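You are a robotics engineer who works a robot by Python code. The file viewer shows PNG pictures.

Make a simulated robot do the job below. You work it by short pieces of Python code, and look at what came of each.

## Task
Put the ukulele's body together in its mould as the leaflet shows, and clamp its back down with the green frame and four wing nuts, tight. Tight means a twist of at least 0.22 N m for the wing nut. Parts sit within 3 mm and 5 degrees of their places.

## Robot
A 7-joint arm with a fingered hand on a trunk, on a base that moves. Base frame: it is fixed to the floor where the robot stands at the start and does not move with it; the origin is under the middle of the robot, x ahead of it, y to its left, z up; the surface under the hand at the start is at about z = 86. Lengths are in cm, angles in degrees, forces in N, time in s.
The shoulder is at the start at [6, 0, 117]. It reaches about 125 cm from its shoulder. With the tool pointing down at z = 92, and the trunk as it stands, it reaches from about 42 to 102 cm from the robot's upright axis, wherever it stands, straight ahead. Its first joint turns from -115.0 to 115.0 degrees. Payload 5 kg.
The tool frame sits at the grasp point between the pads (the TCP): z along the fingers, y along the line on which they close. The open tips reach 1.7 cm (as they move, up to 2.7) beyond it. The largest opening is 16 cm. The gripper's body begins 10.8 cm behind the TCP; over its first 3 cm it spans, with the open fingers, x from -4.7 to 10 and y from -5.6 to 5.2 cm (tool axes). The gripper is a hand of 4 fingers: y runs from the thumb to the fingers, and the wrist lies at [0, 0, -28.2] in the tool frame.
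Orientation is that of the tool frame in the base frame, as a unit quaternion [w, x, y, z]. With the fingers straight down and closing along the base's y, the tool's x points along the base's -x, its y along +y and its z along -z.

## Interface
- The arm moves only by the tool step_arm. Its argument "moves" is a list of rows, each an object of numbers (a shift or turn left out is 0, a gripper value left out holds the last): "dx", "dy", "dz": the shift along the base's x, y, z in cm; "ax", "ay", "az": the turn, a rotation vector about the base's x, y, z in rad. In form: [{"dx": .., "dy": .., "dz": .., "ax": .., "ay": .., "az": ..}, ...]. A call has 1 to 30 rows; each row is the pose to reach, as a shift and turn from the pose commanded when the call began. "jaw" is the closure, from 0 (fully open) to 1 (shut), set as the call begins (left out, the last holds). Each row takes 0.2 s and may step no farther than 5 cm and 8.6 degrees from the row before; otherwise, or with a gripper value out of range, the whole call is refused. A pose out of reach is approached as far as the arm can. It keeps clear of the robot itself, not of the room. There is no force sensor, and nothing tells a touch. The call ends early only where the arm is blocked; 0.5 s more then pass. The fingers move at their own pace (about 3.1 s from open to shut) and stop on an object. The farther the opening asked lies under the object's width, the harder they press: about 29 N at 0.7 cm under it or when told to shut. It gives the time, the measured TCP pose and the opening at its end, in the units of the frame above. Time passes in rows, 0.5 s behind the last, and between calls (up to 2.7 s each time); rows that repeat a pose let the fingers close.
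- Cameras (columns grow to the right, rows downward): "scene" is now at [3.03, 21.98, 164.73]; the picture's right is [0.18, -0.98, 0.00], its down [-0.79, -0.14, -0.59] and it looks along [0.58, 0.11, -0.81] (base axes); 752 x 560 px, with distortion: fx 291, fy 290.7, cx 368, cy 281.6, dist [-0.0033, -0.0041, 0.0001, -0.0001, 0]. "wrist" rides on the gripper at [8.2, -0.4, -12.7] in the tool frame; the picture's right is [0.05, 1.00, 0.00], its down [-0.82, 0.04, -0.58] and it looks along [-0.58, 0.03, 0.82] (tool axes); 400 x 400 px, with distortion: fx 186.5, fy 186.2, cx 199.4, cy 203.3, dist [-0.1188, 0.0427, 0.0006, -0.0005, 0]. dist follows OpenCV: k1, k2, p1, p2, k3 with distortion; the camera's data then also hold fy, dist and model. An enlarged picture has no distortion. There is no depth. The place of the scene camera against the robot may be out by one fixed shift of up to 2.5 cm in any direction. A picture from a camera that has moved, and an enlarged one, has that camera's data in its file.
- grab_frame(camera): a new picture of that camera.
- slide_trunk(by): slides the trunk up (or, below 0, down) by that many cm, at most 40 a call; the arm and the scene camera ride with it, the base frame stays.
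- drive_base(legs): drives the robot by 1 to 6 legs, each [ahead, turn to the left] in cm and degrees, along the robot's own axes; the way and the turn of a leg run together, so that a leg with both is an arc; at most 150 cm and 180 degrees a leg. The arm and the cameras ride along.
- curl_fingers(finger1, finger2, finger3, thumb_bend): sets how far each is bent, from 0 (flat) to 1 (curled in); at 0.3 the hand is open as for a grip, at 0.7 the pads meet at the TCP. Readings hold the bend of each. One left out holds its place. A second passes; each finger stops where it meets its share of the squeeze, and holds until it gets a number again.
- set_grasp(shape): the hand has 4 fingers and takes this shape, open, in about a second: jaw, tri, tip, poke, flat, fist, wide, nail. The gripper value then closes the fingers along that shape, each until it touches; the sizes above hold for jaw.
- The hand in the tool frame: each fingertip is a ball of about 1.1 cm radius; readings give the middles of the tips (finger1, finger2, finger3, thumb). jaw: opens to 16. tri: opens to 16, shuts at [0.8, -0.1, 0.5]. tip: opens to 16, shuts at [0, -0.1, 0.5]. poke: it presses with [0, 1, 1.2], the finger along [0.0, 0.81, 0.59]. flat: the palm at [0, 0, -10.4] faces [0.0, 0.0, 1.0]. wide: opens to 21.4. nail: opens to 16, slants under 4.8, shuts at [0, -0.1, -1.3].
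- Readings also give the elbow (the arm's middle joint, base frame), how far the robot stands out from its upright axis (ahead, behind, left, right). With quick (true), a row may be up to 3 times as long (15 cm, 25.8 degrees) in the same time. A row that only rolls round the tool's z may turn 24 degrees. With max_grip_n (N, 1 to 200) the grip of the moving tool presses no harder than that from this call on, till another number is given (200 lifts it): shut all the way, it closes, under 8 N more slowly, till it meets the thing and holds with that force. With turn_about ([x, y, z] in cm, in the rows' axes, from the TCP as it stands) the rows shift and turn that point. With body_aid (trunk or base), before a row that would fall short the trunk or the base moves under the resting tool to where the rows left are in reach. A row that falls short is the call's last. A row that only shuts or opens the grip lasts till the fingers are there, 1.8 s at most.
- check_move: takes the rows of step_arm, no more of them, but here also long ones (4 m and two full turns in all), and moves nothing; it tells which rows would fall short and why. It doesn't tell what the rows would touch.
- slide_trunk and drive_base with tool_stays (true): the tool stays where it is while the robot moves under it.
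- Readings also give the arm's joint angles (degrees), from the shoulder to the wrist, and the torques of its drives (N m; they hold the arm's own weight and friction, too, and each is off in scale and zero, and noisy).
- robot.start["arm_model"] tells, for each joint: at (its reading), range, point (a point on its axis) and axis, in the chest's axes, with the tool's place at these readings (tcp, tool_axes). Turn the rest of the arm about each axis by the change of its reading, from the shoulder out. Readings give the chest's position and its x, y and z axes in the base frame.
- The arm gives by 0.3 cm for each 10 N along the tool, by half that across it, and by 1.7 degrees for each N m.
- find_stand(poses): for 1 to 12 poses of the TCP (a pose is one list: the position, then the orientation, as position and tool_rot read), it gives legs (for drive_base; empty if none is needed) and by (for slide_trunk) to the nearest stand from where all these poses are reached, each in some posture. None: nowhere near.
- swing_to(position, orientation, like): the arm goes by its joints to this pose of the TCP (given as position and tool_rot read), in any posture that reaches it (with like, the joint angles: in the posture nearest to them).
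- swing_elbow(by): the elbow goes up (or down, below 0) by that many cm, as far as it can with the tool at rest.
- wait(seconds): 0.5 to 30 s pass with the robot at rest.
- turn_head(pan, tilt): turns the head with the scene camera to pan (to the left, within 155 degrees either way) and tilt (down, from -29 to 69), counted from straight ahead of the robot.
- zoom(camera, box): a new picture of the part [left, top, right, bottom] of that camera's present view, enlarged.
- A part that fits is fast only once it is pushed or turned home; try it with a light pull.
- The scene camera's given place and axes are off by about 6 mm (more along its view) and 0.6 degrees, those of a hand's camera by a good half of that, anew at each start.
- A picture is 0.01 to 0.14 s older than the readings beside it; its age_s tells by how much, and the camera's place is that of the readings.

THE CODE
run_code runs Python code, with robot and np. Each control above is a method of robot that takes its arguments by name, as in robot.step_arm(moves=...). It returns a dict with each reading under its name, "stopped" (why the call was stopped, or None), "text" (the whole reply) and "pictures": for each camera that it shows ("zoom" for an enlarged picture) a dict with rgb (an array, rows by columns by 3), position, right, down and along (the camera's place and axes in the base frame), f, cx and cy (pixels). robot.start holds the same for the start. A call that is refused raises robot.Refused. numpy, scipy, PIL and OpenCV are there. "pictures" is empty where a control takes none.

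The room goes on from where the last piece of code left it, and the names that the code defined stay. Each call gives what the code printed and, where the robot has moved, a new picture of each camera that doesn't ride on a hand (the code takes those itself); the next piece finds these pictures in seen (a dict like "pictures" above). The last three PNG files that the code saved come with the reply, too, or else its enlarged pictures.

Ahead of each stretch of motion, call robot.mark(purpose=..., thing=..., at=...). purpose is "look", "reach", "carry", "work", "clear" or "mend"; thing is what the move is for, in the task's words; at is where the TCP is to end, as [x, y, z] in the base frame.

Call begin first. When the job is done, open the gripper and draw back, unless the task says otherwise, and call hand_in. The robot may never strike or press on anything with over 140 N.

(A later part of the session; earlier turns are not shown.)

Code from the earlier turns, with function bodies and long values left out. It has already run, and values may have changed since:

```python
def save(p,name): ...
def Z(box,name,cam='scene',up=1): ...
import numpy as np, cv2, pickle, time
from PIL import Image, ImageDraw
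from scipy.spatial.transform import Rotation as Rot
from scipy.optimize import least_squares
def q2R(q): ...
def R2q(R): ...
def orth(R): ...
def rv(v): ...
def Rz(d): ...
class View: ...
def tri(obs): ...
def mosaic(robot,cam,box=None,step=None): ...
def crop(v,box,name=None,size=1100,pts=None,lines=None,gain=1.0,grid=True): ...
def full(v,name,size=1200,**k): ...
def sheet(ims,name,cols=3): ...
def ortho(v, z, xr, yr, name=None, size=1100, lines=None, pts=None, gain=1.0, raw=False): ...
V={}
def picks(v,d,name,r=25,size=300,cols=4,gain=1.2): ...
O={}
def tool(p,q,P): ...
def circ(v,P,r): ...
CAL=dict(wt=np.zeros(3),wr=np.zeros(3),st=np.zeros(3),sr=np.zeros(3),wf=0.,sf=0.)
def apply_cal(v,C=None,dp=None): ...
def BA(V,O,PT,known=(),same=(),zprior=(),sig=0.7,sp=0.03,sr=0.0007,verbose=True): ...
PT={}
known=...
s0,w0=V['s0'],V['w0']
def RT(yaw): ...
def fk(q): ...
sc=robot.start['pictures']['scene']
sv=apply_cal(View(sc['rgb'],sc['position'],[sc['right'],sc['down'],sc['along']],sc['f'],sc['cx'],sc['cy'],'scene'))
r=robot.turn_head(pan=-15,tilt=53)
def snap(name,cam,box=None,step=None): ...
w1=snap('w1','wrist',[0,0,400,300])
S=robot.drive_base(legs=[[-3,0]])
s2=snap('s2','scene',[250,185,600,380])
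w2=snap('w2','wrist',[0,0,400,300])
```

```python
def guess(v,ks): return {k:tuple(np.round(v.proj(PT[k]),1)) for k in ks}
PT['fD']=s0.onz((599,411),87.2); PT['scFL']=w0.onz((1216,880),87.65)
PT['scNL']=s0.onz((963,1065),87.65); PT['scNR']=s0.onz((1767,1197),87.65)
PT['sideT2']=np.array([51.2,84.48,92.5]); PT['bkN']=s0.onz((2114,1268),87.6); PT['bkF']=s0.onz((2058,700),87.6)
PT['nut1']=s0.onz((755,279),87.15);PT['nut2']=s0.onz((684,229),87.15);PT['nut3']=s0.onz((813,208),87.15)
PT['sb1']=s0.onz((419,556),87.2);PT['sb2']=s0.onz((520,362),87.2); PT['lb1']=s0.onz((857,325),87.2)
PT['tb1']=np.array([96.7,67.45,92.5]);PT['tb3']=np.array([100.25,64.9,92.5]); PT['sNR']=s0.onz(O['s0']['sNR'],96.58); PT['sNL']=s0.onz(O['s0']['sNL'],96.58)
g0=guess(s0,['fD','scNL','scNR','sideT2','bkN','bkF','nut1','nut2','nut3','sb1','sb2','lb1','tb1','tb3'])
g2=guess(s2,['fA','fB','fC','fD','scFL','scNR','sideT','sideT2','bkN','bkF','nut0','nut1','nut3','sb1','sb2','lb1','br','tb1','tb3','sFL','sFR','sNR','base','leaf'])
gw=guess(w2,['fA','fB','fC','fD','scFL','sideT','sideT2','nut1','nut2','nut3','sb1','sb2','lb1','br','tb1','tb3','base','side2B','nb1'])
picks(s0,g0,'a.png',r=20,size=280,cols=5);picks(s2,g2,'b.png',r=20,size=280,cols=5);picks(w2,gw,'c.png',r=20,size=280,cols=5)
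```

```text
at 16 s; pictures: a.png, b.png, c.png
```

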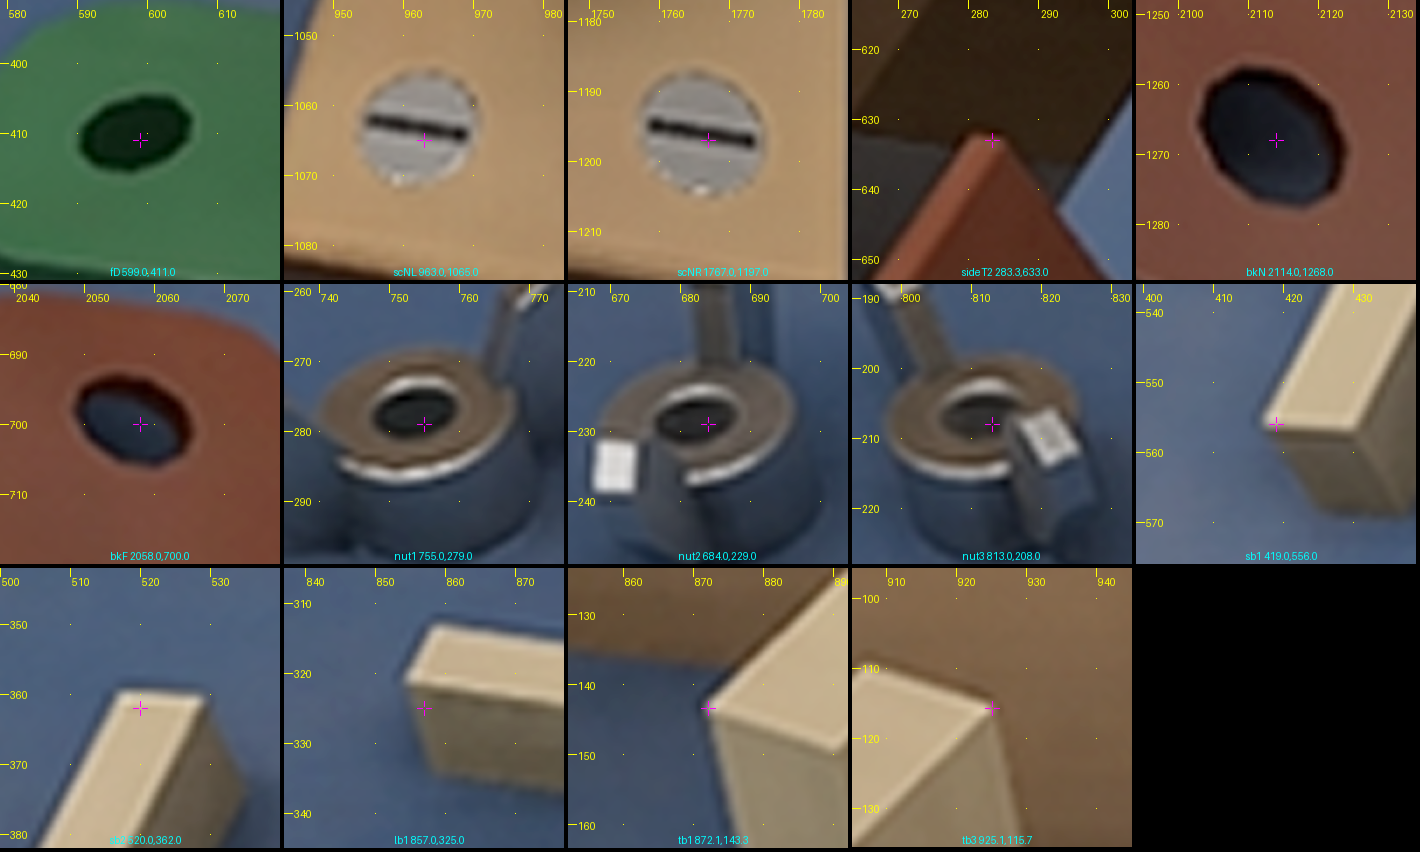

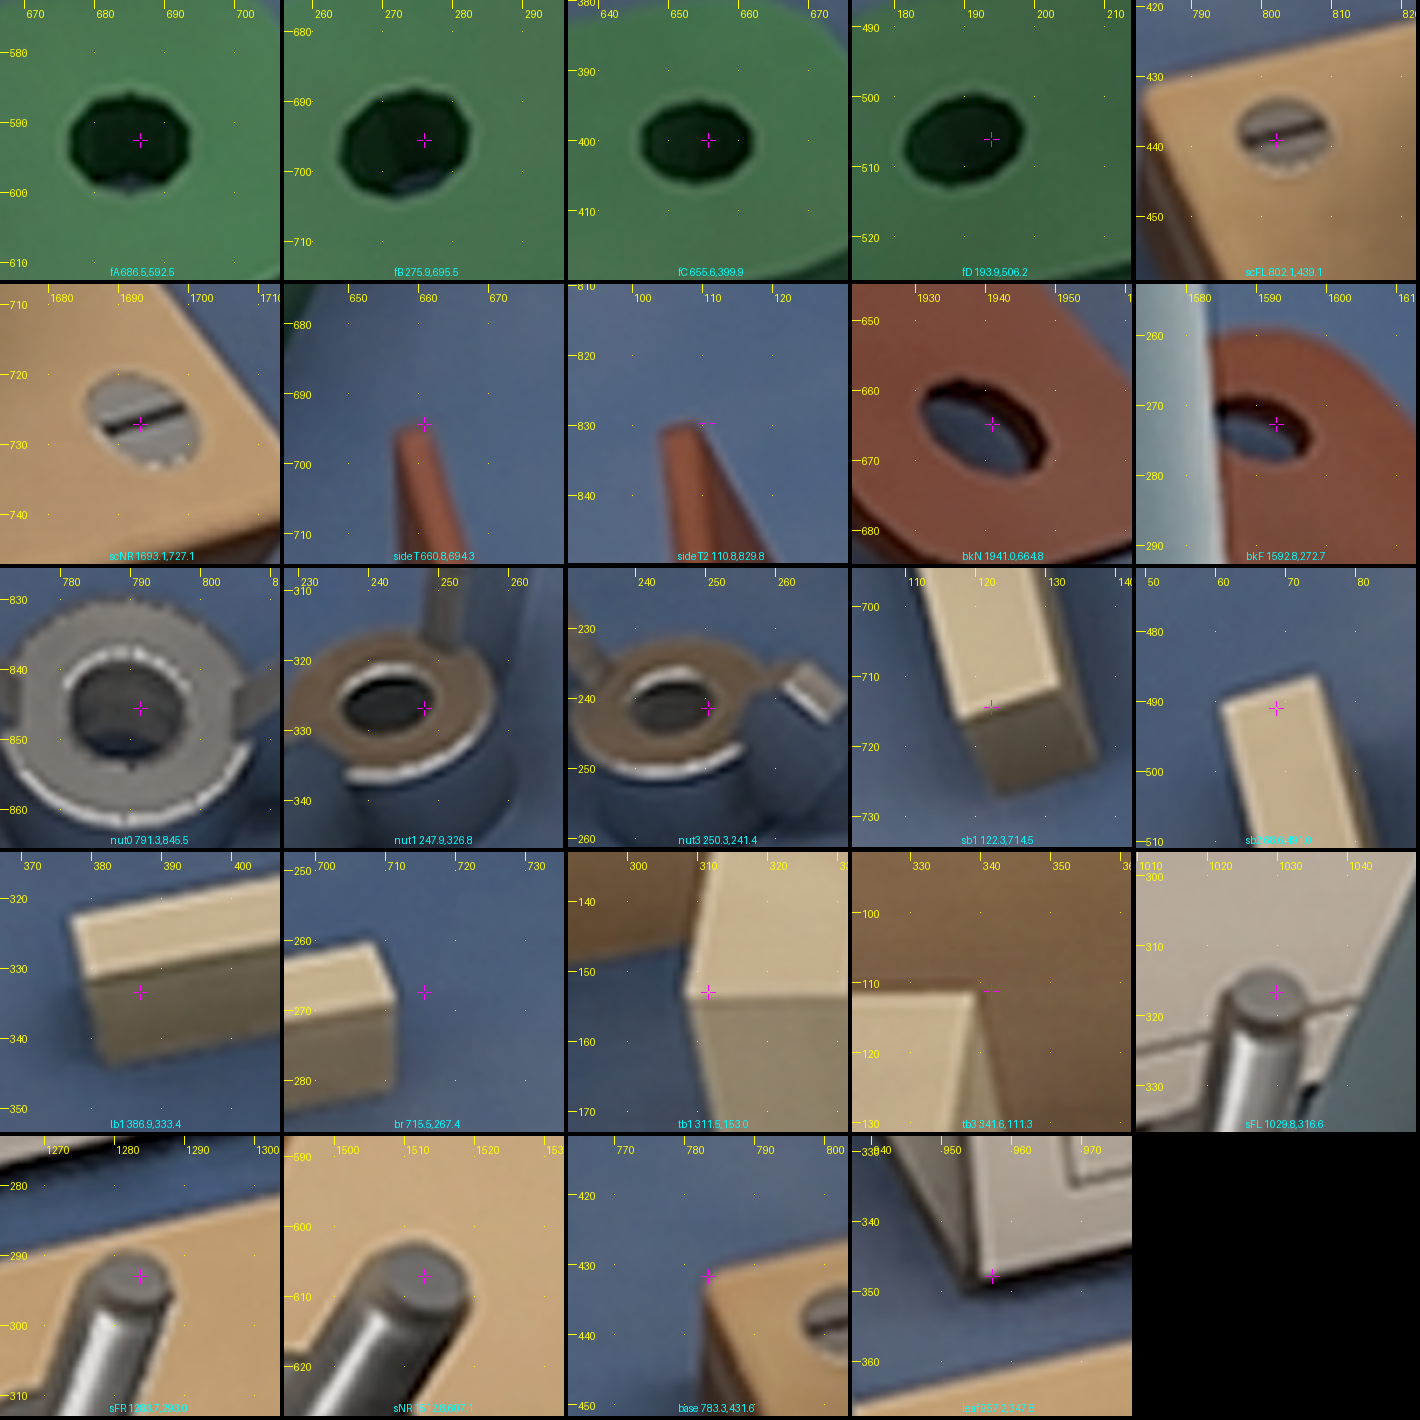

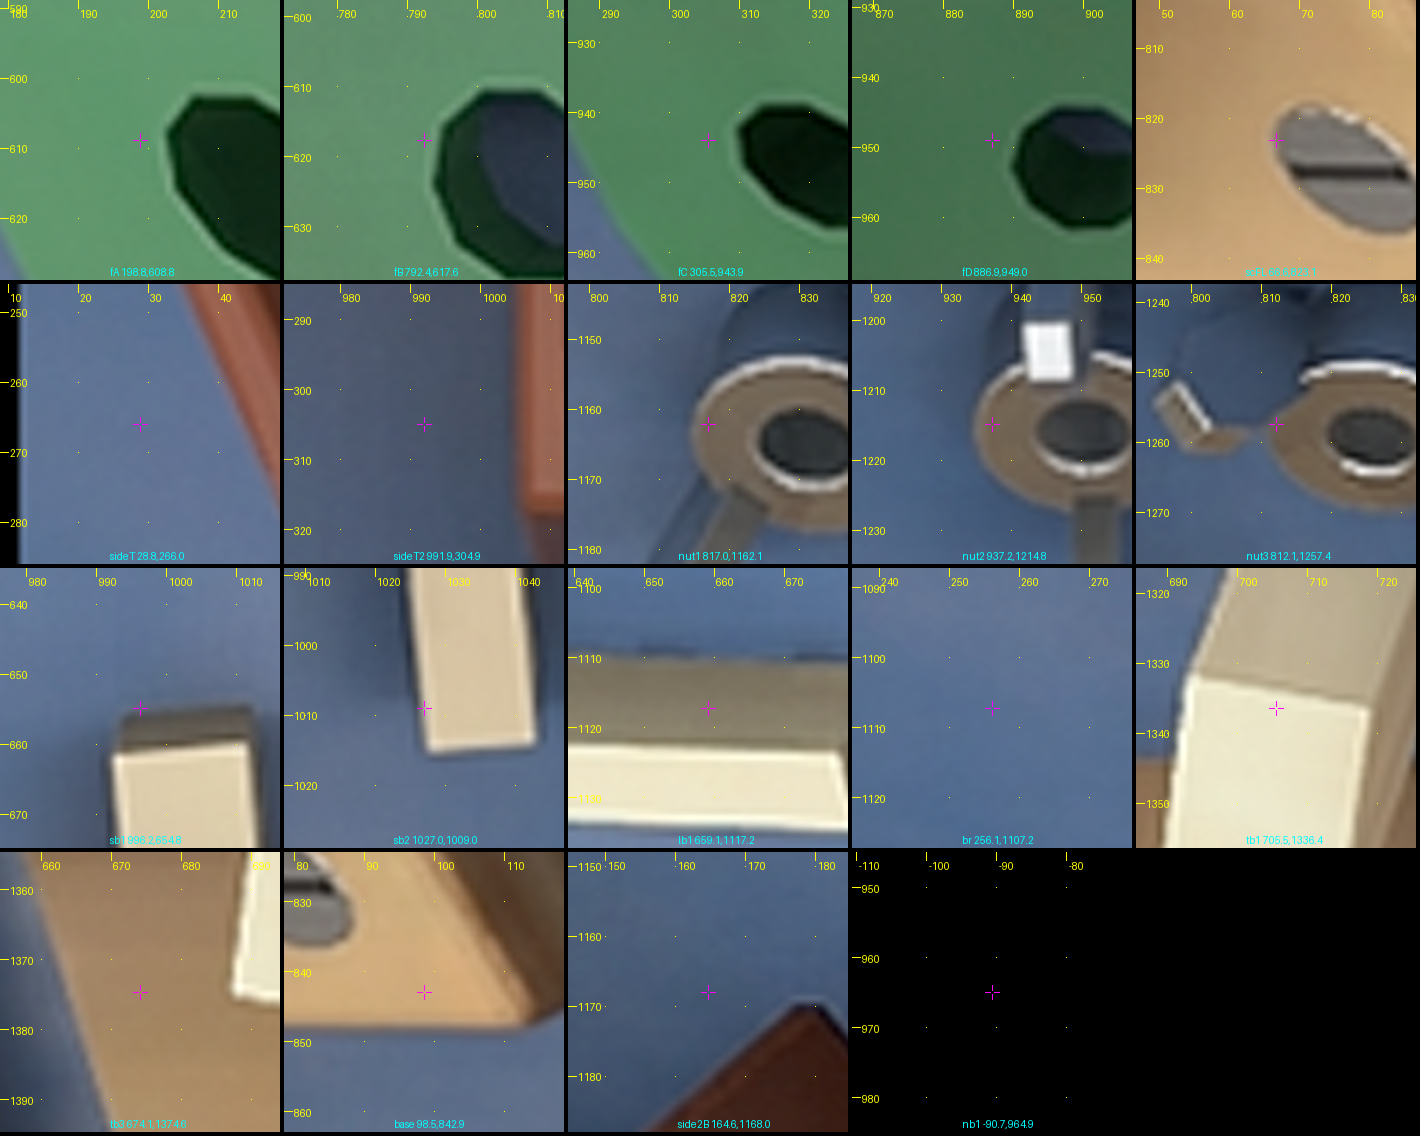

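```python
def fromsheet(g,pix,r=20,size=280,cols=5):
    ks=list(g); out={}
    for k,(X,Y) in pix.items():
        n=ks.index(k); x=X-(n%cols)*(size+4); y=Y-(n//cols)*(size+4)
        out[k]=(g[k][0]-r+x*2*r/size, g[k][1]-r+y*2*r/size)
    return out
O['s0'].update(fromsheet(g0,dict(fD=(135,133),scNL=(417,127),scNR=(702,133),sideT2=(985,135),bkN=(1273,137),bkF=(133,420),nut1=(417,407),nut2=(697,415),nut3=(983,411),sb1=(1264,425),sb2=(118,690),lb1=(406,680),tb1=(705,707),tb3=(994,706))))
O['s2']=fromsheet(g2,dict(fA=(129,142),fB=(405,144),fC=(697,142),fD=(964,140),scFL=(1284,134),scNR=(143,419),sideT=(412,430),sideT2=(679,425),bkN=(984,428),nut0=(128,707),nut1=(389,699),nut3=(673,701),sb1=(959,719),sb2=(1221,704),lb1=(86,978),br=(396,1000),tb1=(685,997),tb3=(974,992),sFL=(1267,991),sFR=(131,1273),sNR=(423,1273),base=(707,1273),leaf=(980,1277)))
O['w2']=fromsheet(gw,dict(fB=(525,187),fC=(796,167),fD=(1086,168),scFL=(1350,172),nut1=(809,445),nut2=(1081,436),nut3=(1371,439),sb1=(247,742),sb2=(536,745),lb1=(837,753),tb1=(1369,708),tb3=(232,995),base=(534,1026),side2B=(806,1003)))
O['w0']['scFL']=(1216,880)
same=[['fA','fB','fC','fD'],['pinL','pinR'],['sFL','sFR','sNR','sNL'],['nb1','nb2','nb3','nb4','tb1','tb3','sideT','sideT2'],['br','br2','lb1','sb1','sb2'],['sideB','side2B'],['leaf','leaf2'],['cTF','cTN','cNF','cNN'],['kFL','kFR'],['bFL','bpR'],['nut0','nut1','nut2','nut3'],['scFL','scNR','scNL']]
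for n in V: V[n].loose=2.5
V['s2'].loose=5
sd=BA(V,O,PT,known,same,[('sideB',86,0.3)])
gw=guess(w2,['fA','fB','fC','fD','scFL','sideT','sideT2','br']); gw1=guess(w1,['fA','fB','fC','fD','scFL','sideT2','nut1','nut2','nut3','sb1','sb2','lb1','tb1','tb3','base'])
picks(w2,gw,'a.png',r=20,size=280,cols=5);picks(w1,gw1,'b.png',r=20,size=280,cols=5); gw0=guess(w0,['scFL','fD']);picks(w0,gw0,'c.png',r=20,size=280,cols=5)
```

```text
cost 14.384013394248456 n 138
{'wt': array([-0.015, -0.04 , -0.087]), 'wr': array([ 0.003, -0.003, -0.003]), 'st': array([ 1.062, -0.305,  0.323]), 'sr': array([ 0.003, -0.008, -0.001]), 'wf': np.float64(0.0002), 'sf': np.float64(-0.0013)}
sd [0.112 0.098 0.183 0.002 0.002 0.002 0.256 0.174 0.261 0.002 0.002 0.002 0.003 0.003]
s0 [-0.016 -0.019  0.009] [-0.029  0.006 -0.017] rms 0.26 []
w0 [ 0.033  0.031 -0.047] [0.041 0.022 0.048] rms 0.34 []
s2 [ 0.074  0.072 -0.034] [ 0.041 -0.02   0.006] rms 0.30 []
w2 [-0.042 -0.032  0.051] [-0.014 -0.042 -0.055] rms 0.60 []
at 16 s; pictures: a.png, b.png, c.png
```

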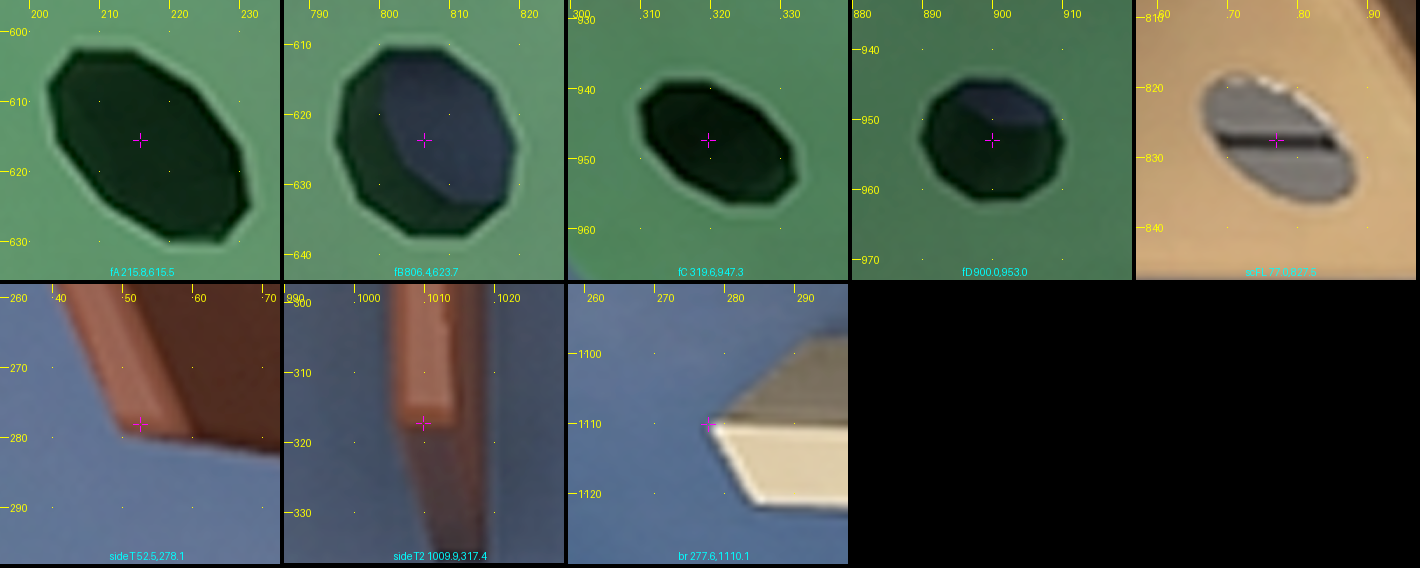

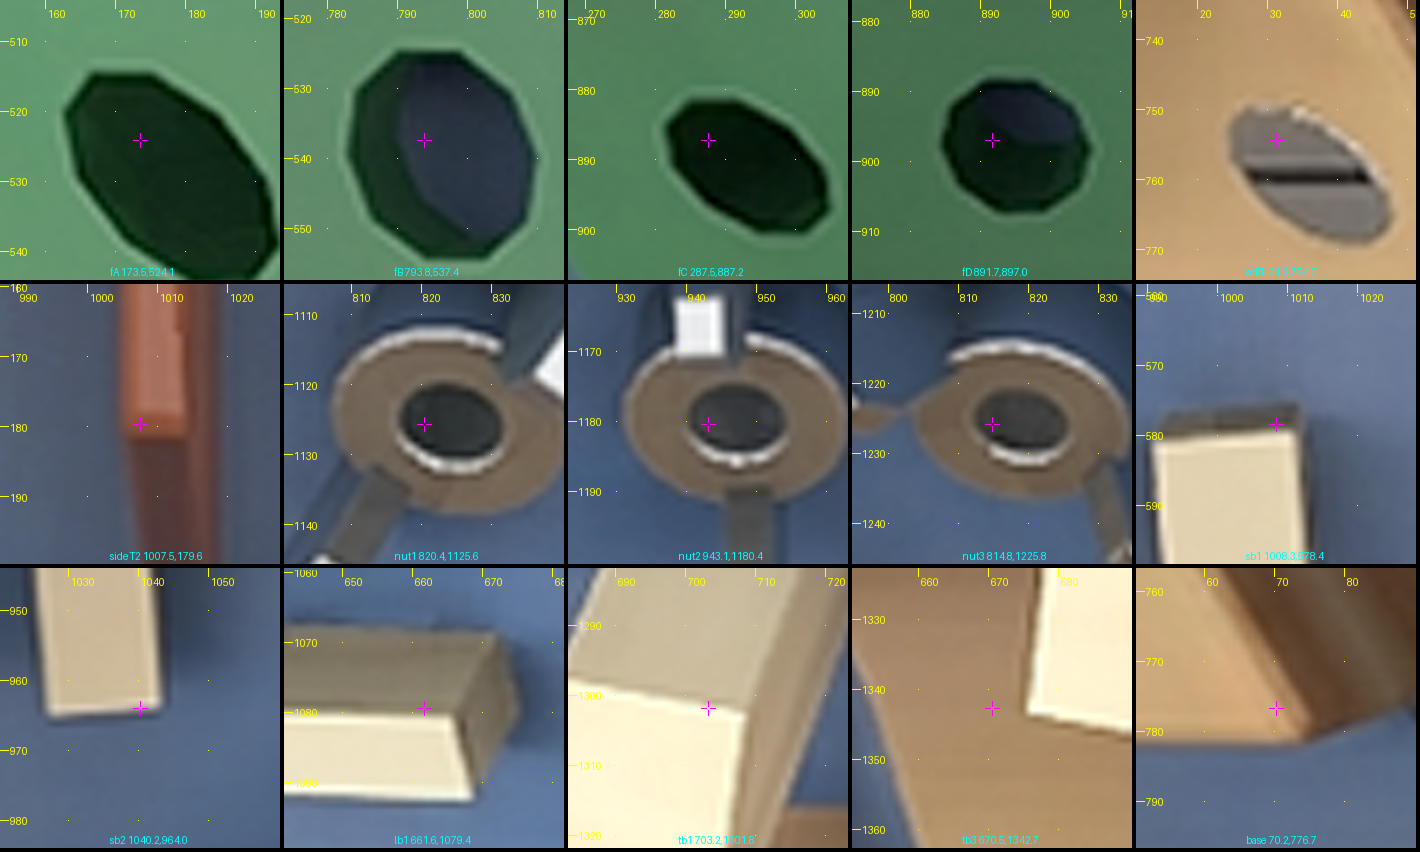

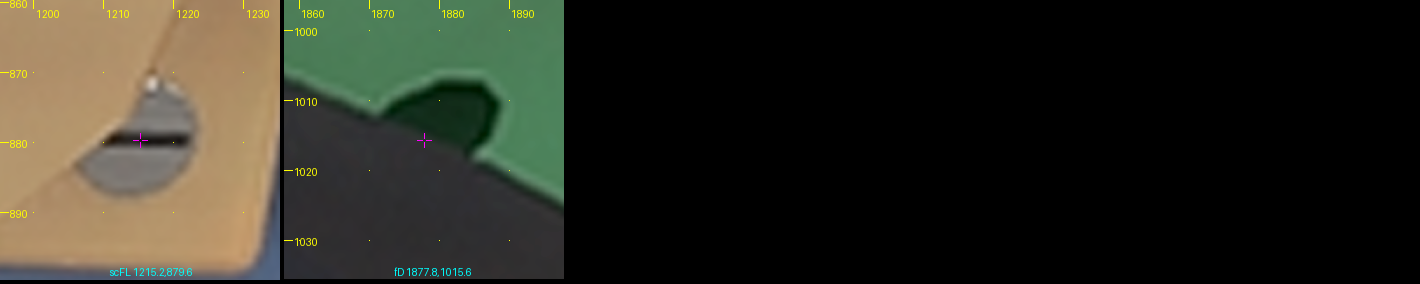

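```python
O['w2'].update(fromsheet(gw,dict(fA=(149,146),fB=(426,142),fC=(718,143),fD=(993,140),scFL=(1278,141),sideT=(157,434),sideT2=(426,428),br=(711,425))))
O['w1']=fromsheet(gw1,dict(fA=(171,180),fB=(442,155),fC=(747,166),fD=(1016,146),scFL=(1310,177),sideT2=(154,437),nut1=(451,421),nut2=(737,418),nut3=(1021,419),sb1=(1296,428),sb2=(163,708),lb1=(453,714),tb1=(746,714),tb3=(1027,713),base=(1309,743)))
O['w0']['scFL']=(1214.3,879.5)
V['w1'].loose=3
sd=BA(V,O,PT,known,same,[('sideB',86,0.3)])
for k in PT: print(k,PT[k],sd.get(k))
print(np.linalg.norm(PT['pinL']-PT['pinR']),np.linalg.norm(PT['sideT']-PT['sideT2']))
pickle.dump((O,PT,CAL),open('map.pkl','wb'))
```

```text
cost 13.719645028234146 n 176
{'wt': array([-0.018, -0.043, -0.096]), 'wr': array([ 0.003, -0.003, -0.003]), 'st': array([ 1.031, -0.286,  0.368]), 'sr': array([ 0.003, -0.008, -0.001]), 'wf': np.float64(0.0009), 'sf': np.float64(-0.001)}
sd [0.11  0.096 0.181 0.002 0.002 0.002 0.245 0.168 0.245 0.002 0.002 0.002 0.003 0.003]
s0 [-0.017 -0.026  0.014] [-0.03   0.008 -0.017] rms 0.26 []
w0 [ 0.038  0.038 -0.043] [0.027 0.009 0.066] rms 0.30 []
s2 [ 0.08   0.099 -0.051] [ 0.037 -0.027  0.004] rms 0.26 []
w2 [-0.033 -0.     0.083] [-0.031 -0.033 -0.05 ] rms 0.28 []
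w1 [-0.021 -0.056 -0.051] [ 0.046  0.007 -0.036] rms 0.36 []
fA [60.498 53.741 86.936] [0.151 0.102 0.158]
fB [60.407 76.727 86.93 ] [0.156 0.117 0.158]
fC [74.998 51.297 86.936] [0.162 0.106 0.158]
pinL [52.415 40.828 95.201] [0.142 0.101 0.151]
pinR [52.552  8.78  95.196] [0.159 0.128 0.15 ]
sFL [66.458 31.865 96.406] [0.153 0.104 0.155]
sFR [63.999 17.369 96.406] [0.158 0.117 0.155]
nb1 [73.464 39.061 92.239] [0.161 0.107 0.152]
nb2 [73.125 36.286 92.238] [0.161 0.107 0.152]
nb3 [78.05  35.668 92.238] [0.168 0.111 0.152]
nb4 [78.402 38.459 92.238] [0.167 0.11  0.152]
br [85.054 44.469 86.906] [0.176 0.114 0.16 ]
br2 [85.856 44.489 86.906] [0.185 0.117 0.161]
nut0 [43.809 53.289 86.858] [0.149 0.105 0.158]
sideT [51.047 57.942 92.238] [0.144 0.103 0.15 ]
sideB [51.038 57.821 85.756] [0.151 0.11  0.163]
leaf [74.299 31.74  86.269] [0.172 0.111 0.172]
leaf2 [ 74.564 -10.331  86.272] [0.204 0.179 0.172]
side2B [90.518 35.284 85.758] [0.192 0.123 0.164]
base [69.85  44.818 87.475] [0.158 0.104 0.16 ]
notch [98.576 42.707 90.521] [1.479 0.319 1.16 ]
cTF [54.895 36.515 88.208] [0.151 0.103 0.158]
cTN [50.001 36.502 88.209] [0.15  0.104 0.158]
cNF [55.356 14.405 88.213] [0.163 0.122 0.158]
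cNN [49.705 14.389 88.208] [0.161 0.122 0.157]
kFL [66.476 31.857 94.336] [0.158 0.106 0.164]
kFR [64.015 17.334 94.34 ] [0.161 0.119 0.163]
bFL [66.437 31.821 91.557] [0.157 0.107 0.158]
bpR [52.553  8.744 91.554] [0.163 0.129 0.157]
fD [74.899 79.279 86.931] [0.169 0.126 0.159]
scFL [68.916 43.842 87.558] [0.158 0.105 0.162]
scNL [35.991 43.607 87.65 ] None
scNR [36.075  5.732 87.558] [0.175 0.138 0.164]
sideT2 [51.428 84.959 92.241] [0.153 0.124 0.151]
bkN [35.592 -9.778 87.232] [0.195 0.178 0.215]
bkF [67.565 -9.353 87.6  ] None
nut1 [88.749 74.222 86.859] [0.184 0.13  0.159]
nut2 [92.712 80.885 86.859] [0.195 0.142 0.159]
nut3 [96.556 72.924 86.859] [0.198 0.136 0.159]
sb1 [61.589 84.785 86.903] [0.161 0.127 0.16 ]
sb2 [78.316 86.306 86.907] [0.176 0.137 0.161]
lb1 [85.705 66.121 86.908] [0.177 0.121 0.16 ]
tb1 [97.265 67.7   92.236] [0.19  0.131 0.151]
tb3 [100.888  65.072  92.237] [0.196 0.133 0.151]
sNR [41.024 17.29  96.409] [0.161 0.118 0.155]
sNL [38.56  31.726 96.58 ] None
32.048451942860396 27.01949658746444
at 16 s; pictures: none, as the robot has not moved
```

```python
from scipy.ndimage import map_coordinates, gaussian_filter1d
from scipy.interpolate import splprep, splev
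ZT=85.755; ZS=92.24; ZM=91.555
for k,z in (('sNL',96.407),('scNL',87.558),('bkF',87.25)): PT[k]=s0.onz(O['s0'][k],z)
class Pose:
    def __init__(s,t,R): s.t=np.array(t,float); s.R=np.array(R,float)
    def __call__(s,P): return np.asarray(P,float)@s.R.T+s.t
    def inv(s): return Pose(-s.R.T@s.t,s.R.T)
    def __mul__(s,o): return Pose(s.R@o.t+s.t,s.R@o.R)
    def __repr__(s): return 'Pose(t=%s, rv deg=%s)'%(s.t,np.degrees(Rot.from_matrix(s.R).as_rotvec()))
def orthoB(v,T,z,xr,yr,**k):
    w=View(v.img,T.inv()(v.pos),v.R@T.R,v.f,v.cx,v.cy,v.cam); return ortho(w,z,xr,yr,**k)
d=PT['pinL']-PT['pinR']; aM=np.degrees(np.arctan2(-d[0],d[1])); c=(PT['pinL']+PT['pinR'])/2
TM=Pose([c[0],c[1],ZM-4.0],Rz(aM)); print(TM)
for k in ['sFL','sFR','sNL','sNR','cTF','cTN','cNF','cNN','pinL','pinR','kFL','scFL','scNL','scNR']: print(k,TM.inv()(PT[k]))
d=PT['sideT2']-PT['sideT']; c=(PT['sideT2']+PT['sideT'])/2
TS1=Pose([c[0],c[1],ZT],Rz(np.degrees(np.arctan2(-d[0],d[1])))); print(TS1)
sheet([orthoB(s2,TS1,6.485,[-12,1],[-14.5,14.5],size=1450),orthoB(s0,TS1,6.485,[-12,1],[-14.5,14.5],size=1450)],'a.png',1)
orthoB(s0,TM,4.0,[-12,12],[-14.5,14.5],size=1450,name='b.png')
```

```text
Pose(t=[52.483 24.804 87.555], rv deg=[0.    0.    0.245])
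sFL [14.005  7.001  8.851]
sFR [11.484 -7.485  8.851]
sNL [-13.982   7.024   8.852]
sNR [-11.491  -7.466   8.854]
cTF [ 2.462 11.7    0.653]
cTN [-2.432 11.708  0.654]
cNF [  2.828 -10.411   0.658]
cNN [ -2.823 -10.403   0.653]
pinL [ 0.    16.024  7.646]
pinR [  0.    -16.024   7.641]
kFL [14.023  6.993  6.781]
scFL [16.514 18.968  0.003]
scNL [-16.451  19.036   0.003]
scNR [-16.489 -19.002   0.003]
Pose(t=[51.238 71.45  85.755], rv deg=[ 0.     0.    -0.809])
at 16 s; pictures: a.png, b.png
```

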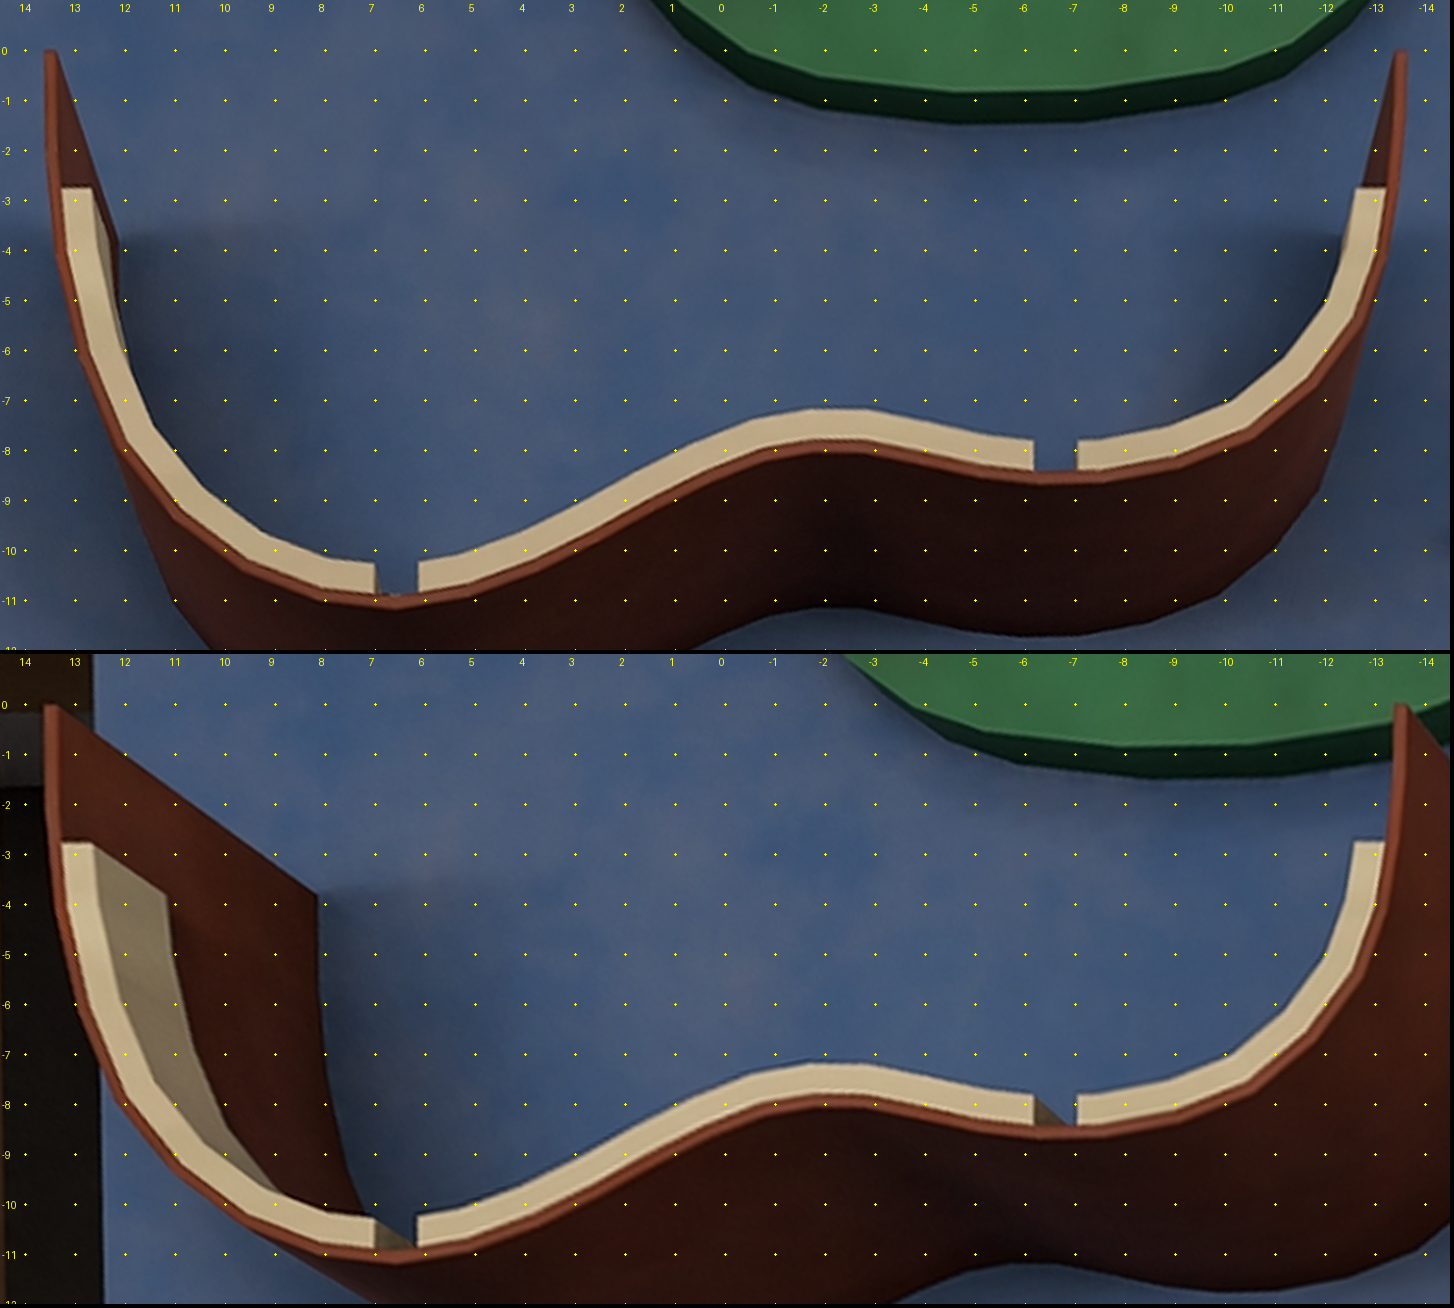

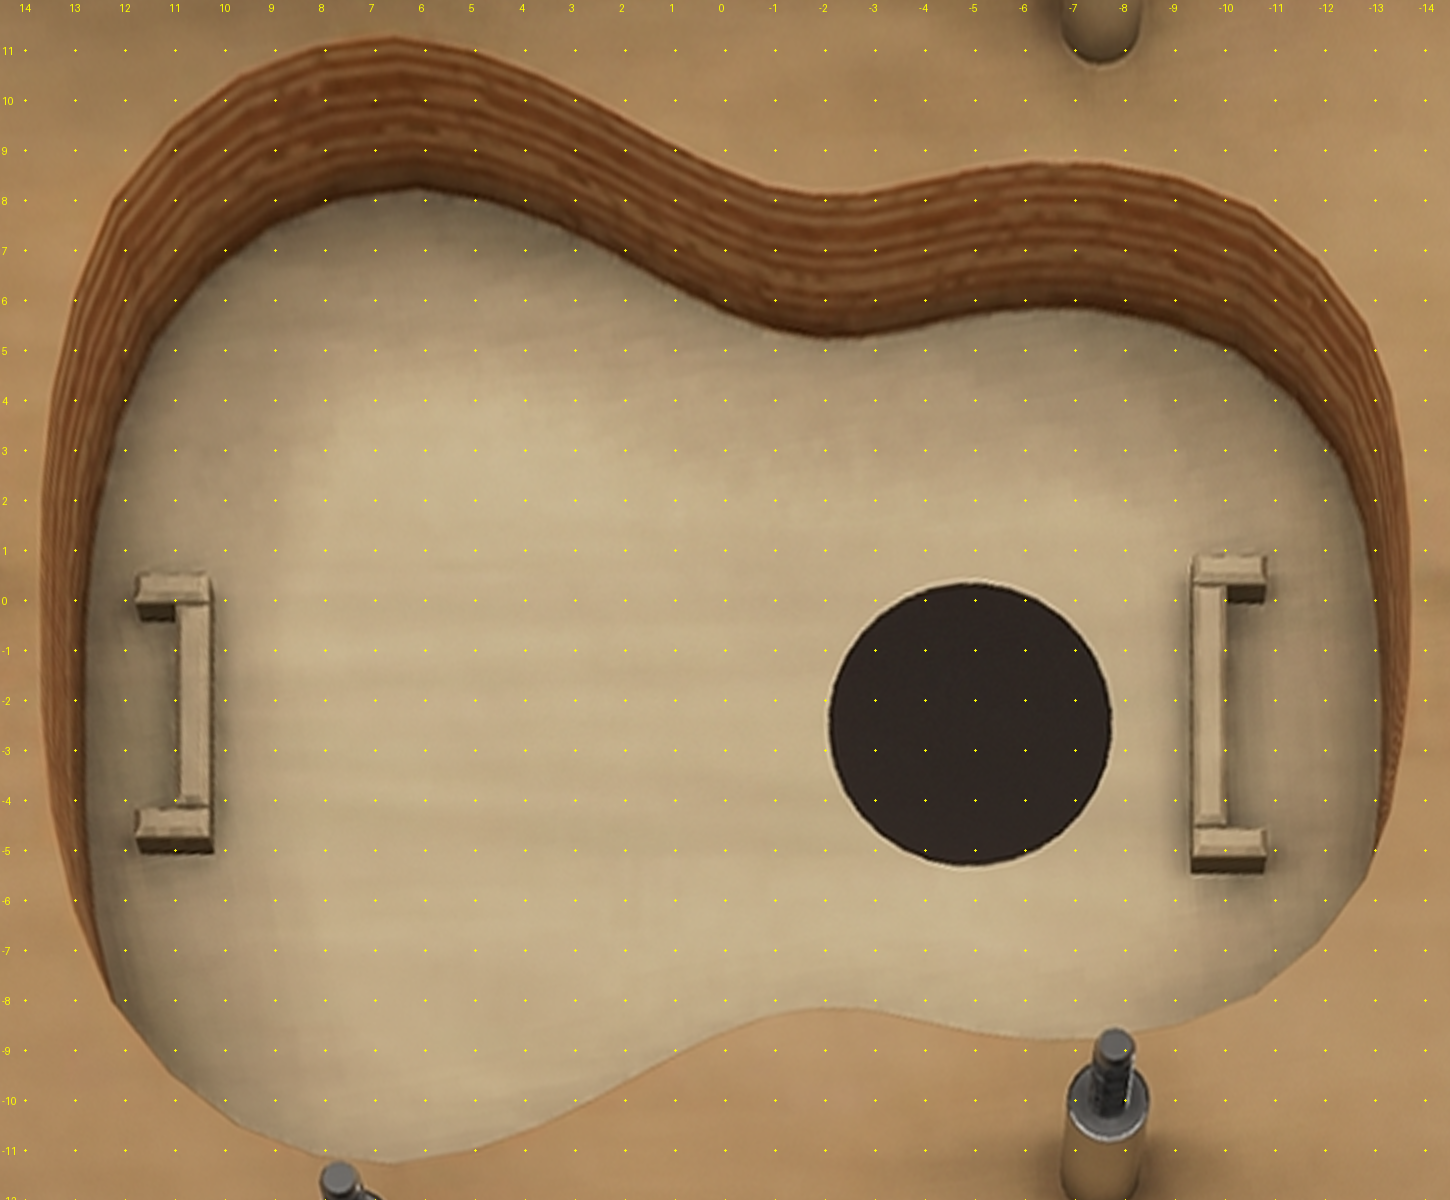

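```python
for n in ['w0','w1','w2']:
    v=V[n]; Tt=Pose(v.tp,q2R(v.tq)); print(n,Tt.inv()*Pose(v.pos0,v.R0.T))
lib3=r'''
def resample(P,step):
    P=np.asarray(P,float); s=np.r_[0,np.cumsum(np.linalg.norm(np.diff(P,axis=0),axis=1))]
    t=np.linspace(0,s[-1],max(2,int(round(s[-1]/step))+1)); return np.stack([np.interp(t,s,P[:,i]) for i in range(P.shape[1])],1)
def tang(P):
    T=np.gradient(P,axis=0); return T/np.linalg.norm(T,axis=1,keepdims=True)
def sample(v,uv):
    uv=np.asarray(uv,np.float32); sh=uv.shape[:-1]; a=uv.reshape(-1,sh[-1],2) if len(sh)>1 else uv[None]
    if not hasattr(v,'imf'): v.imf=v.img.astype(np.float32)
    return cv2.remap(v.imf,a[...,0].copy(),a[...,1].copy(),cv2.INTER_LINEAR).reshape(sh+(3,))
def findedge(v,P,T,rng,w=None,sgn=0,along=2.0,sm=1.0):
    # P,T: 3D points, tangents. returns found uv, image normal, strength
    uv=v.proj(P); t=v.proj(P+0.02*T)-uv; t/=np.linalg.norm(t,axis=1,keepdims=True); n=np.stack([-t[:,1],t[:,0]],1)
    s=np.arange(-rng-3,rng+3.01,0.25)
    I=sum(sample(v,uv[:,None]+a*t[:,None]+s[None,:,None]*n[:,None]) for a in np.linspace(-along,along,5))/5
    G=gaussian_filter1d(I,sm*4,axis=1,order=1)*4
    g=np.linalg.norm(G,axis=2) if w is None else (G@np.array(w,float))
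    if w is not None: g=np.abs(g) if np.all(np.array(sgn)==0) else g*np.reshape(sgn,(-1,1))
    g=g[:,12:-12]; s=s[12:-12]; i=g.argmax(1); k=np.arange(len(P)); st=g[k,i]
    ok=(i>0)&(i<len(s)-1); ii=np.clip(i,1,len(s)-2); a,b,c=g[k,ii-1],g[k,ii],g[k,ii+1]
    off=s[ii]+0.25*np.clip(0.5*(a-c)/np.minimum(a-2*b+c,-1e-6),-1,1)
    H,W=v.img.shape[:2]; ins=(uv[:,0]>rng+15)&(uv[:,0]<W-rng-15)&(uv[:,1]>rng+15)&(uv[:,1]<H-rng-15)&(((P-v.pos)@v.R[2])>1)
    return uv+off[:,None]*n,n,st*ok*ins
def refine_curve(v,T,P,rng,w=None,sm=1.0):
    Tn=tang(P); uv,n,st=findedge(v,T(P),Tn@T.R.T,rng,w)
    Q=T.inv()(v.onz(uv,T(P)[0,2])); N=np.cross(Tn,[0,0,1.]); d=((Q-P)*N).sum(1)
    return d,N,st
'''
open('mylib3.py','w').write(lib3); exec(lib3)
px=[(57,50),(57,130),(62,190),(68,255),(90,345),(130,442),(181,513),(248,563),(322,590),(396,597),(470,583),(542,557),(608,524),(668,490),(712,467),(762,447),(812,439),(866,440),(920,450),(978,463),(1040,471),(1103,471),(1178,455),(1248,425),(1307,375),(1351,312),(1377,250),(1387,190),(1394,130),(1395,50)]
def px2(px,z,xr1=1,yr1=14.5,k=50.): return np.array([[xr1-b/k,yr1-a/k,z] for a,b in px])
HS=6.485
Pin=resample(px2(px,HS),0.2)   # inner face of the wall = outer edge of the lining
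Nn=np.cross(tang(Pin),[0,0,1.]); print(Nn[100])
ds=[]
for v in (s0,s2):
    d,N,st=refine_curve(v,TS1,Pin,2.5,w=[0,1,1]); ds.append(d)
d=np.mean(ds,0)
lin=(Pin[:,0]<-2.9)&~((Pin[:,1]>5.95)&(Pin[:,1]<7.15))&~((Pin[:,1]<-6.0)&(Pin[:,1]>-7.2))
print(np.std((ds[0]-ds[1])[lin]),np.mean((ds[0]-ds[1])[lin]),d[lin].mean())
d=np.interp(np.arange(len(d)),np.where(lin)[0],d[lin]); Pin=Pin+gaussian_filter1d(d,1)[:,None]*Nn
Nn=np.cross(tang(gaussian_filter1d(Pin,1,axis=0,mode='nearest')),[0,0,1.])
for v in (s0,s2):
  for off,w in ((-0.24,[1,0,0]),(0.6,[1,1,0])):
    d,N,st=refine_curve(v,TS1,Pin+off*Nn,2,w=w); print(off,np.percentile(d[lin],[10,50,90]))
```

```text
w0 Pose(t=[  8.31   -0.536 -12.799], rv deg=[-28.196 -26.635  84.102])
w1 Pose(t=[  8.15   -0.451 -12.78 ], rv deg=[-28.131 -26.718  84.037])
w2 Pose(t=[  8.213  -0.499 -12.604], rv deg=[-28.22  -26.701  83.992])
[-0.87  -0.493  0.   ]
0.010790861719357125 0.005848747525717712 -0.01124200440538699
-0.24 [0.074 0.098 0.125]
0.6 [-0.117 -0.013  0.114]
-0.24 [0.02  0.085 0.097]
0.6 [-0.101 -0.029  0.087]
at 16 s; pictures: none, as the robot has not moved
```

```python
for v in (s0,s2):
  for off,w in ((0.24,[1,0,0]),(-0.6,[1,1,0])):
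    d,N,st=refine_curve(v,TS1,Pin+off*Nn,2,w=w); print(off,np.percentile(d[lin],[10,50,90]))
lib4=r'''
def edge(P,w,inward=None,face=None,name=''):
    # P polyline; w colour weights; inward: 3D direction in which w.colour rises; face: list of normals, any of which must face the camera
    P=np.asarray(P,float); return dict(P=P,T=tang(P),w=w,inw=None if inward is None else np.broadcast_to(np.asarray(inward,float),P.shape),face=face,name=name)
def sub(e,m):
    e=dict(e); e['P']=e['P'][m]; e['T']=e['T'][m]
    if e['inw'] is not None: e['inw']=e['inw'][m]
    if e['face'] is not None: e['face']=np.broadcast_to(e['face'],(len(m),3))[m]
    return e
def seg(a,b,step=0.1,trim=0.08):
    a=np.array(a,float); b=np.array(b,float); d=(b-a)/np.linalg.norm(b-a); P=resample([a+trim*d,b-trim*d],step); return P
def matches(v,T,model,rng,minst=4,mask=None):
    out=[]
    for e in model:
        if len(e['P'])==0: continue
        P=T(e['P']); Tn=e['T']@T.R.T; sg=0
        if e['inw'] is not None:
            uv=v.proj(P); t=v.proj(P+0.02*Tn)-uv; n=np.stack([-t[:,1],t[:,0]],1); sg=np.sign(((v.proj(P+0.02*e['inw']@T.R.T)-uv)*n).sum(1))
        uv,n,st=findedge(v,P,Tn,rng,e['w'],sg); ok=st>minst
        if e['face'] is not None:
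            dd=v.pos-P; dd/=np.linalg.norm(dd,axis=1,keepdims=True); ok&=((np.broadcast_to(e['face'],P.shape)@T.R.T)*dd).sum(1)>0.05
        if mask is not None: ok&=mask(v,P,uv)
        out.append((e['P'][ok],uv[ok],n[ok]))
    return [np.concatenate([o[i] for o in out]) for i in range(3)]
def fitpose(views,T,model,rngs=(12,6,3),dof=(0,1,2,3,4,5),prior=(1,1,1,.1,.1,.1),c=None,mask=None,minst=4,verbose=True,wts=None):
    c=np.zeros(3) if c is None else np.array(c,float); dof=list(dof); T0=T; x=np.zeros(len(dof)); prior=np.array(prior,float)
    def mk(x):
        y=np.zeros(6); y[dof]=x; C=T0(c); R=rv(y[3:]); return Pose(C+y[:3]+R@(T0.t-C),R@T0.R)
    for rng in rngs:
        M=[matches(v,mk(x),model,rng*(0.6 if v.cam=='scene' and rng>3 else 1),minst,mask) for v in views]
        sc=max(0.6,rng/5)
        def err(x):
            T=mk(x); return [((v.proj(T(m[0]))-m[1])*m[2]).sum(1)/(1 if v.cam=='scene' else 1.5) for v,m in zip(views,M)]
        def res(x):
            r=[]
            for i,e in enumerate(err(x)): e=e/sc; r.append(np.sign(e)*np.sqrt(np.log1p(e*e))*0.5*(wts[i] if wts else 1))
            return np.concatenate(r+[x/prior[dof]])
        S_=least_squares(res,x,x_scale=[0.1 if i<3 else 0.01 for i in dof]); x=S_.x
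    T=mk(x); sd=np.zeros(6); sd[dof]=np.sqrt(np.diag(np.linalg.inv(S_.jac.T@S_.jac))); sd[3:]=np.degrees(sd[3:])
    if verbose: print(T,'sd',sd,[(len(e),int((abs(e)<1).sum()),round(float(np.median(abs(e))),2) if len(e) else None) for e in err(x)])
    return T
def overlay(v,items,name=None,box=None,size=1300,gain=1.3,pad=40):
    UV=[]
    for T,model in items:
        P=T(np.concatenate([e['P'] for e in model])); P=P[((P-v.pos)@v.R[2])>1]; UV.append(v.proj(P))
    if box is None:
        A=np.concatenate(UV); H,W=v.img.shape[:2]; box=[max(0,A[:,0].min()-pad),max(0,A[:,1].min()-pad),min(W,A[:,0].max()+pad),min(H,A[:,1].max()+pad)]
    im=crop(v,box,size=size,gain=gain); d=ImageDraw.Draw(im); k=size/max(box[2]-box[0],box[3]-box[1])
    cols=[(0,255,255),(255,0,255),(0,255,0),(255,128,0),(255,0,0)]
    for i,A in enumerate(UV):
        for u,w in A: X=(u-box[0])*k; Y=(w-box[1])*k; d.rectangle([X-0.5,Y-0.5,X+0.5,Y+0.5],fill=cols[i%5])
    if name: im.save(name)
    return im
def mirror(model):
    M=np.array([-1,1,1.]); out=[]
    for e in model:
        e=dict(e); e['P']=e['P']*M; e['T']=e['T']*M
        if e['inw'] is not None: e['inw']=e['inw']*M
        if e['face'] is not None: e['face']=e['face']*M
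        out.append(e)
    return out
'''
open('mylib4.py','w').write(lib4); exec(lib4)
```

```text
0.24 [-0.003  0.031  0.041]
-0.6 [-0.009  0.01   0.016]
0.24 [-0.005  0.017  0.023]
-0.6 [-0.002  0.004  0.013]
at 16 s; pictures: none, as the robot has not moved
```

```python
Pli=Pin-0.6*Nn; Pout=Pin+0.24*Nn
d=np.mean([refine_curve(v,TS1,Pli,2,w=[1,1,0])[0] for v in (s0,s2)],0)
lin2=(Pli[:,0]<-2.9)&~((Pli[:,1]>5.95)&(Pli[:,1]<7.15))&~((Pli[:,1]<-6.0)&(Pli[:,1]>-7.2))
d=np.clip(np.interp(np.arange(len(d)),np.where(lin2)[0],d[lin2]),-0.06,0.06); Pli=Pli+gaussian_filter1d(d,1.5)[:,None]*Nn
zz=np.array([0,0,1.])
NOT=[(6.12,7.0),(-7.05,-6.17)]
def xat(P,y): m=P[:,0]<-6; return np.interp(y,P[m][::-1,1],P[m][::-1,0])
SIDE=[sub(edge(Pin,[0,.5,.5],-Nn),lin),sub(edge(Pli,[.6,.4,0],Nn),lin2),
      edge(Pout-HS*zz,[0,.3,.7],-zz,face=Nn),edge(Pin-HS*zz,[0,.3,.7],-zz,face=-Nn)]
for a,b in NOT:
    for y,s in ((a,-1),(b,1)): SIDE.append(edge(seg([xat(Pin,y),y,HS],[xat(Pli,y),y,HS],0.05),[.6,.4,0],[0,s,0]))
SIDE.append(edge(seg([-2.74,13.26,HS],[-2.74,12.66,HS],0.05),[.6,.4,0],[-1,0,0])); SIDE.append(edge(seg([-2.74,-13.2,HS],[-2.74,-12.6,HS],0.05),[.6,.4,0],[-1,0,0]))
SIDE2=mirror(SIDE)
print('COM',Pin.mean(0))
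TS1f=fitpose([s0,s2],TS1,SIDE)
TS2=Pose([89.85,48.75,ZT],Rz(2.7))
TS2=fitpose([s0,s2,w0],TS2,SIDE2,rngs=(20,12,6,3),dof=(0,1,5))
# mould rim
Pm=np.vstack([Pin+0.33*Nn])*[1,1,0]+[0,0,4.0]
d,N,st=refine_curve(s0,TM,Pm,3,w=[0,.3,.7]); d2,N2,st2=refine_curve(s0,TM,Pm*[-1,1,1],3,w=[0,.3,.7]); print('rim',np.percentile(d,[10,50,90]),np.percentile(-d2,[10,50,90]))
sheet([overlay(s0,[(TS1,SIDE)],size=1200),overlay(s2,[(TS2,SIDE2)],size=1200)],'a.png',1)
```

```text
COM [-6.974  0.649  6.485]
Pose(t=[51.207 71.446 85.737], rv deg=[-0.032  0.21  -0.824]) sd [0.007 0.007 0.012 0.033 0.049 0.027] [(571, 571, 0.1), (543, 533, 0.12)]
Pose(t=[89.865 48.795 85.755], rv deg=[0.    0.    2.837]) sd [0.005 0.005 0.    0.    0.    0.039] [(421, 397, 0.16), (555, 551, 0.19), (526, 525, 0.17)]
rim [-0.003  0.021  0.055] [0.003 0.025 0.034]
at 16 s; pictures: a.png
```

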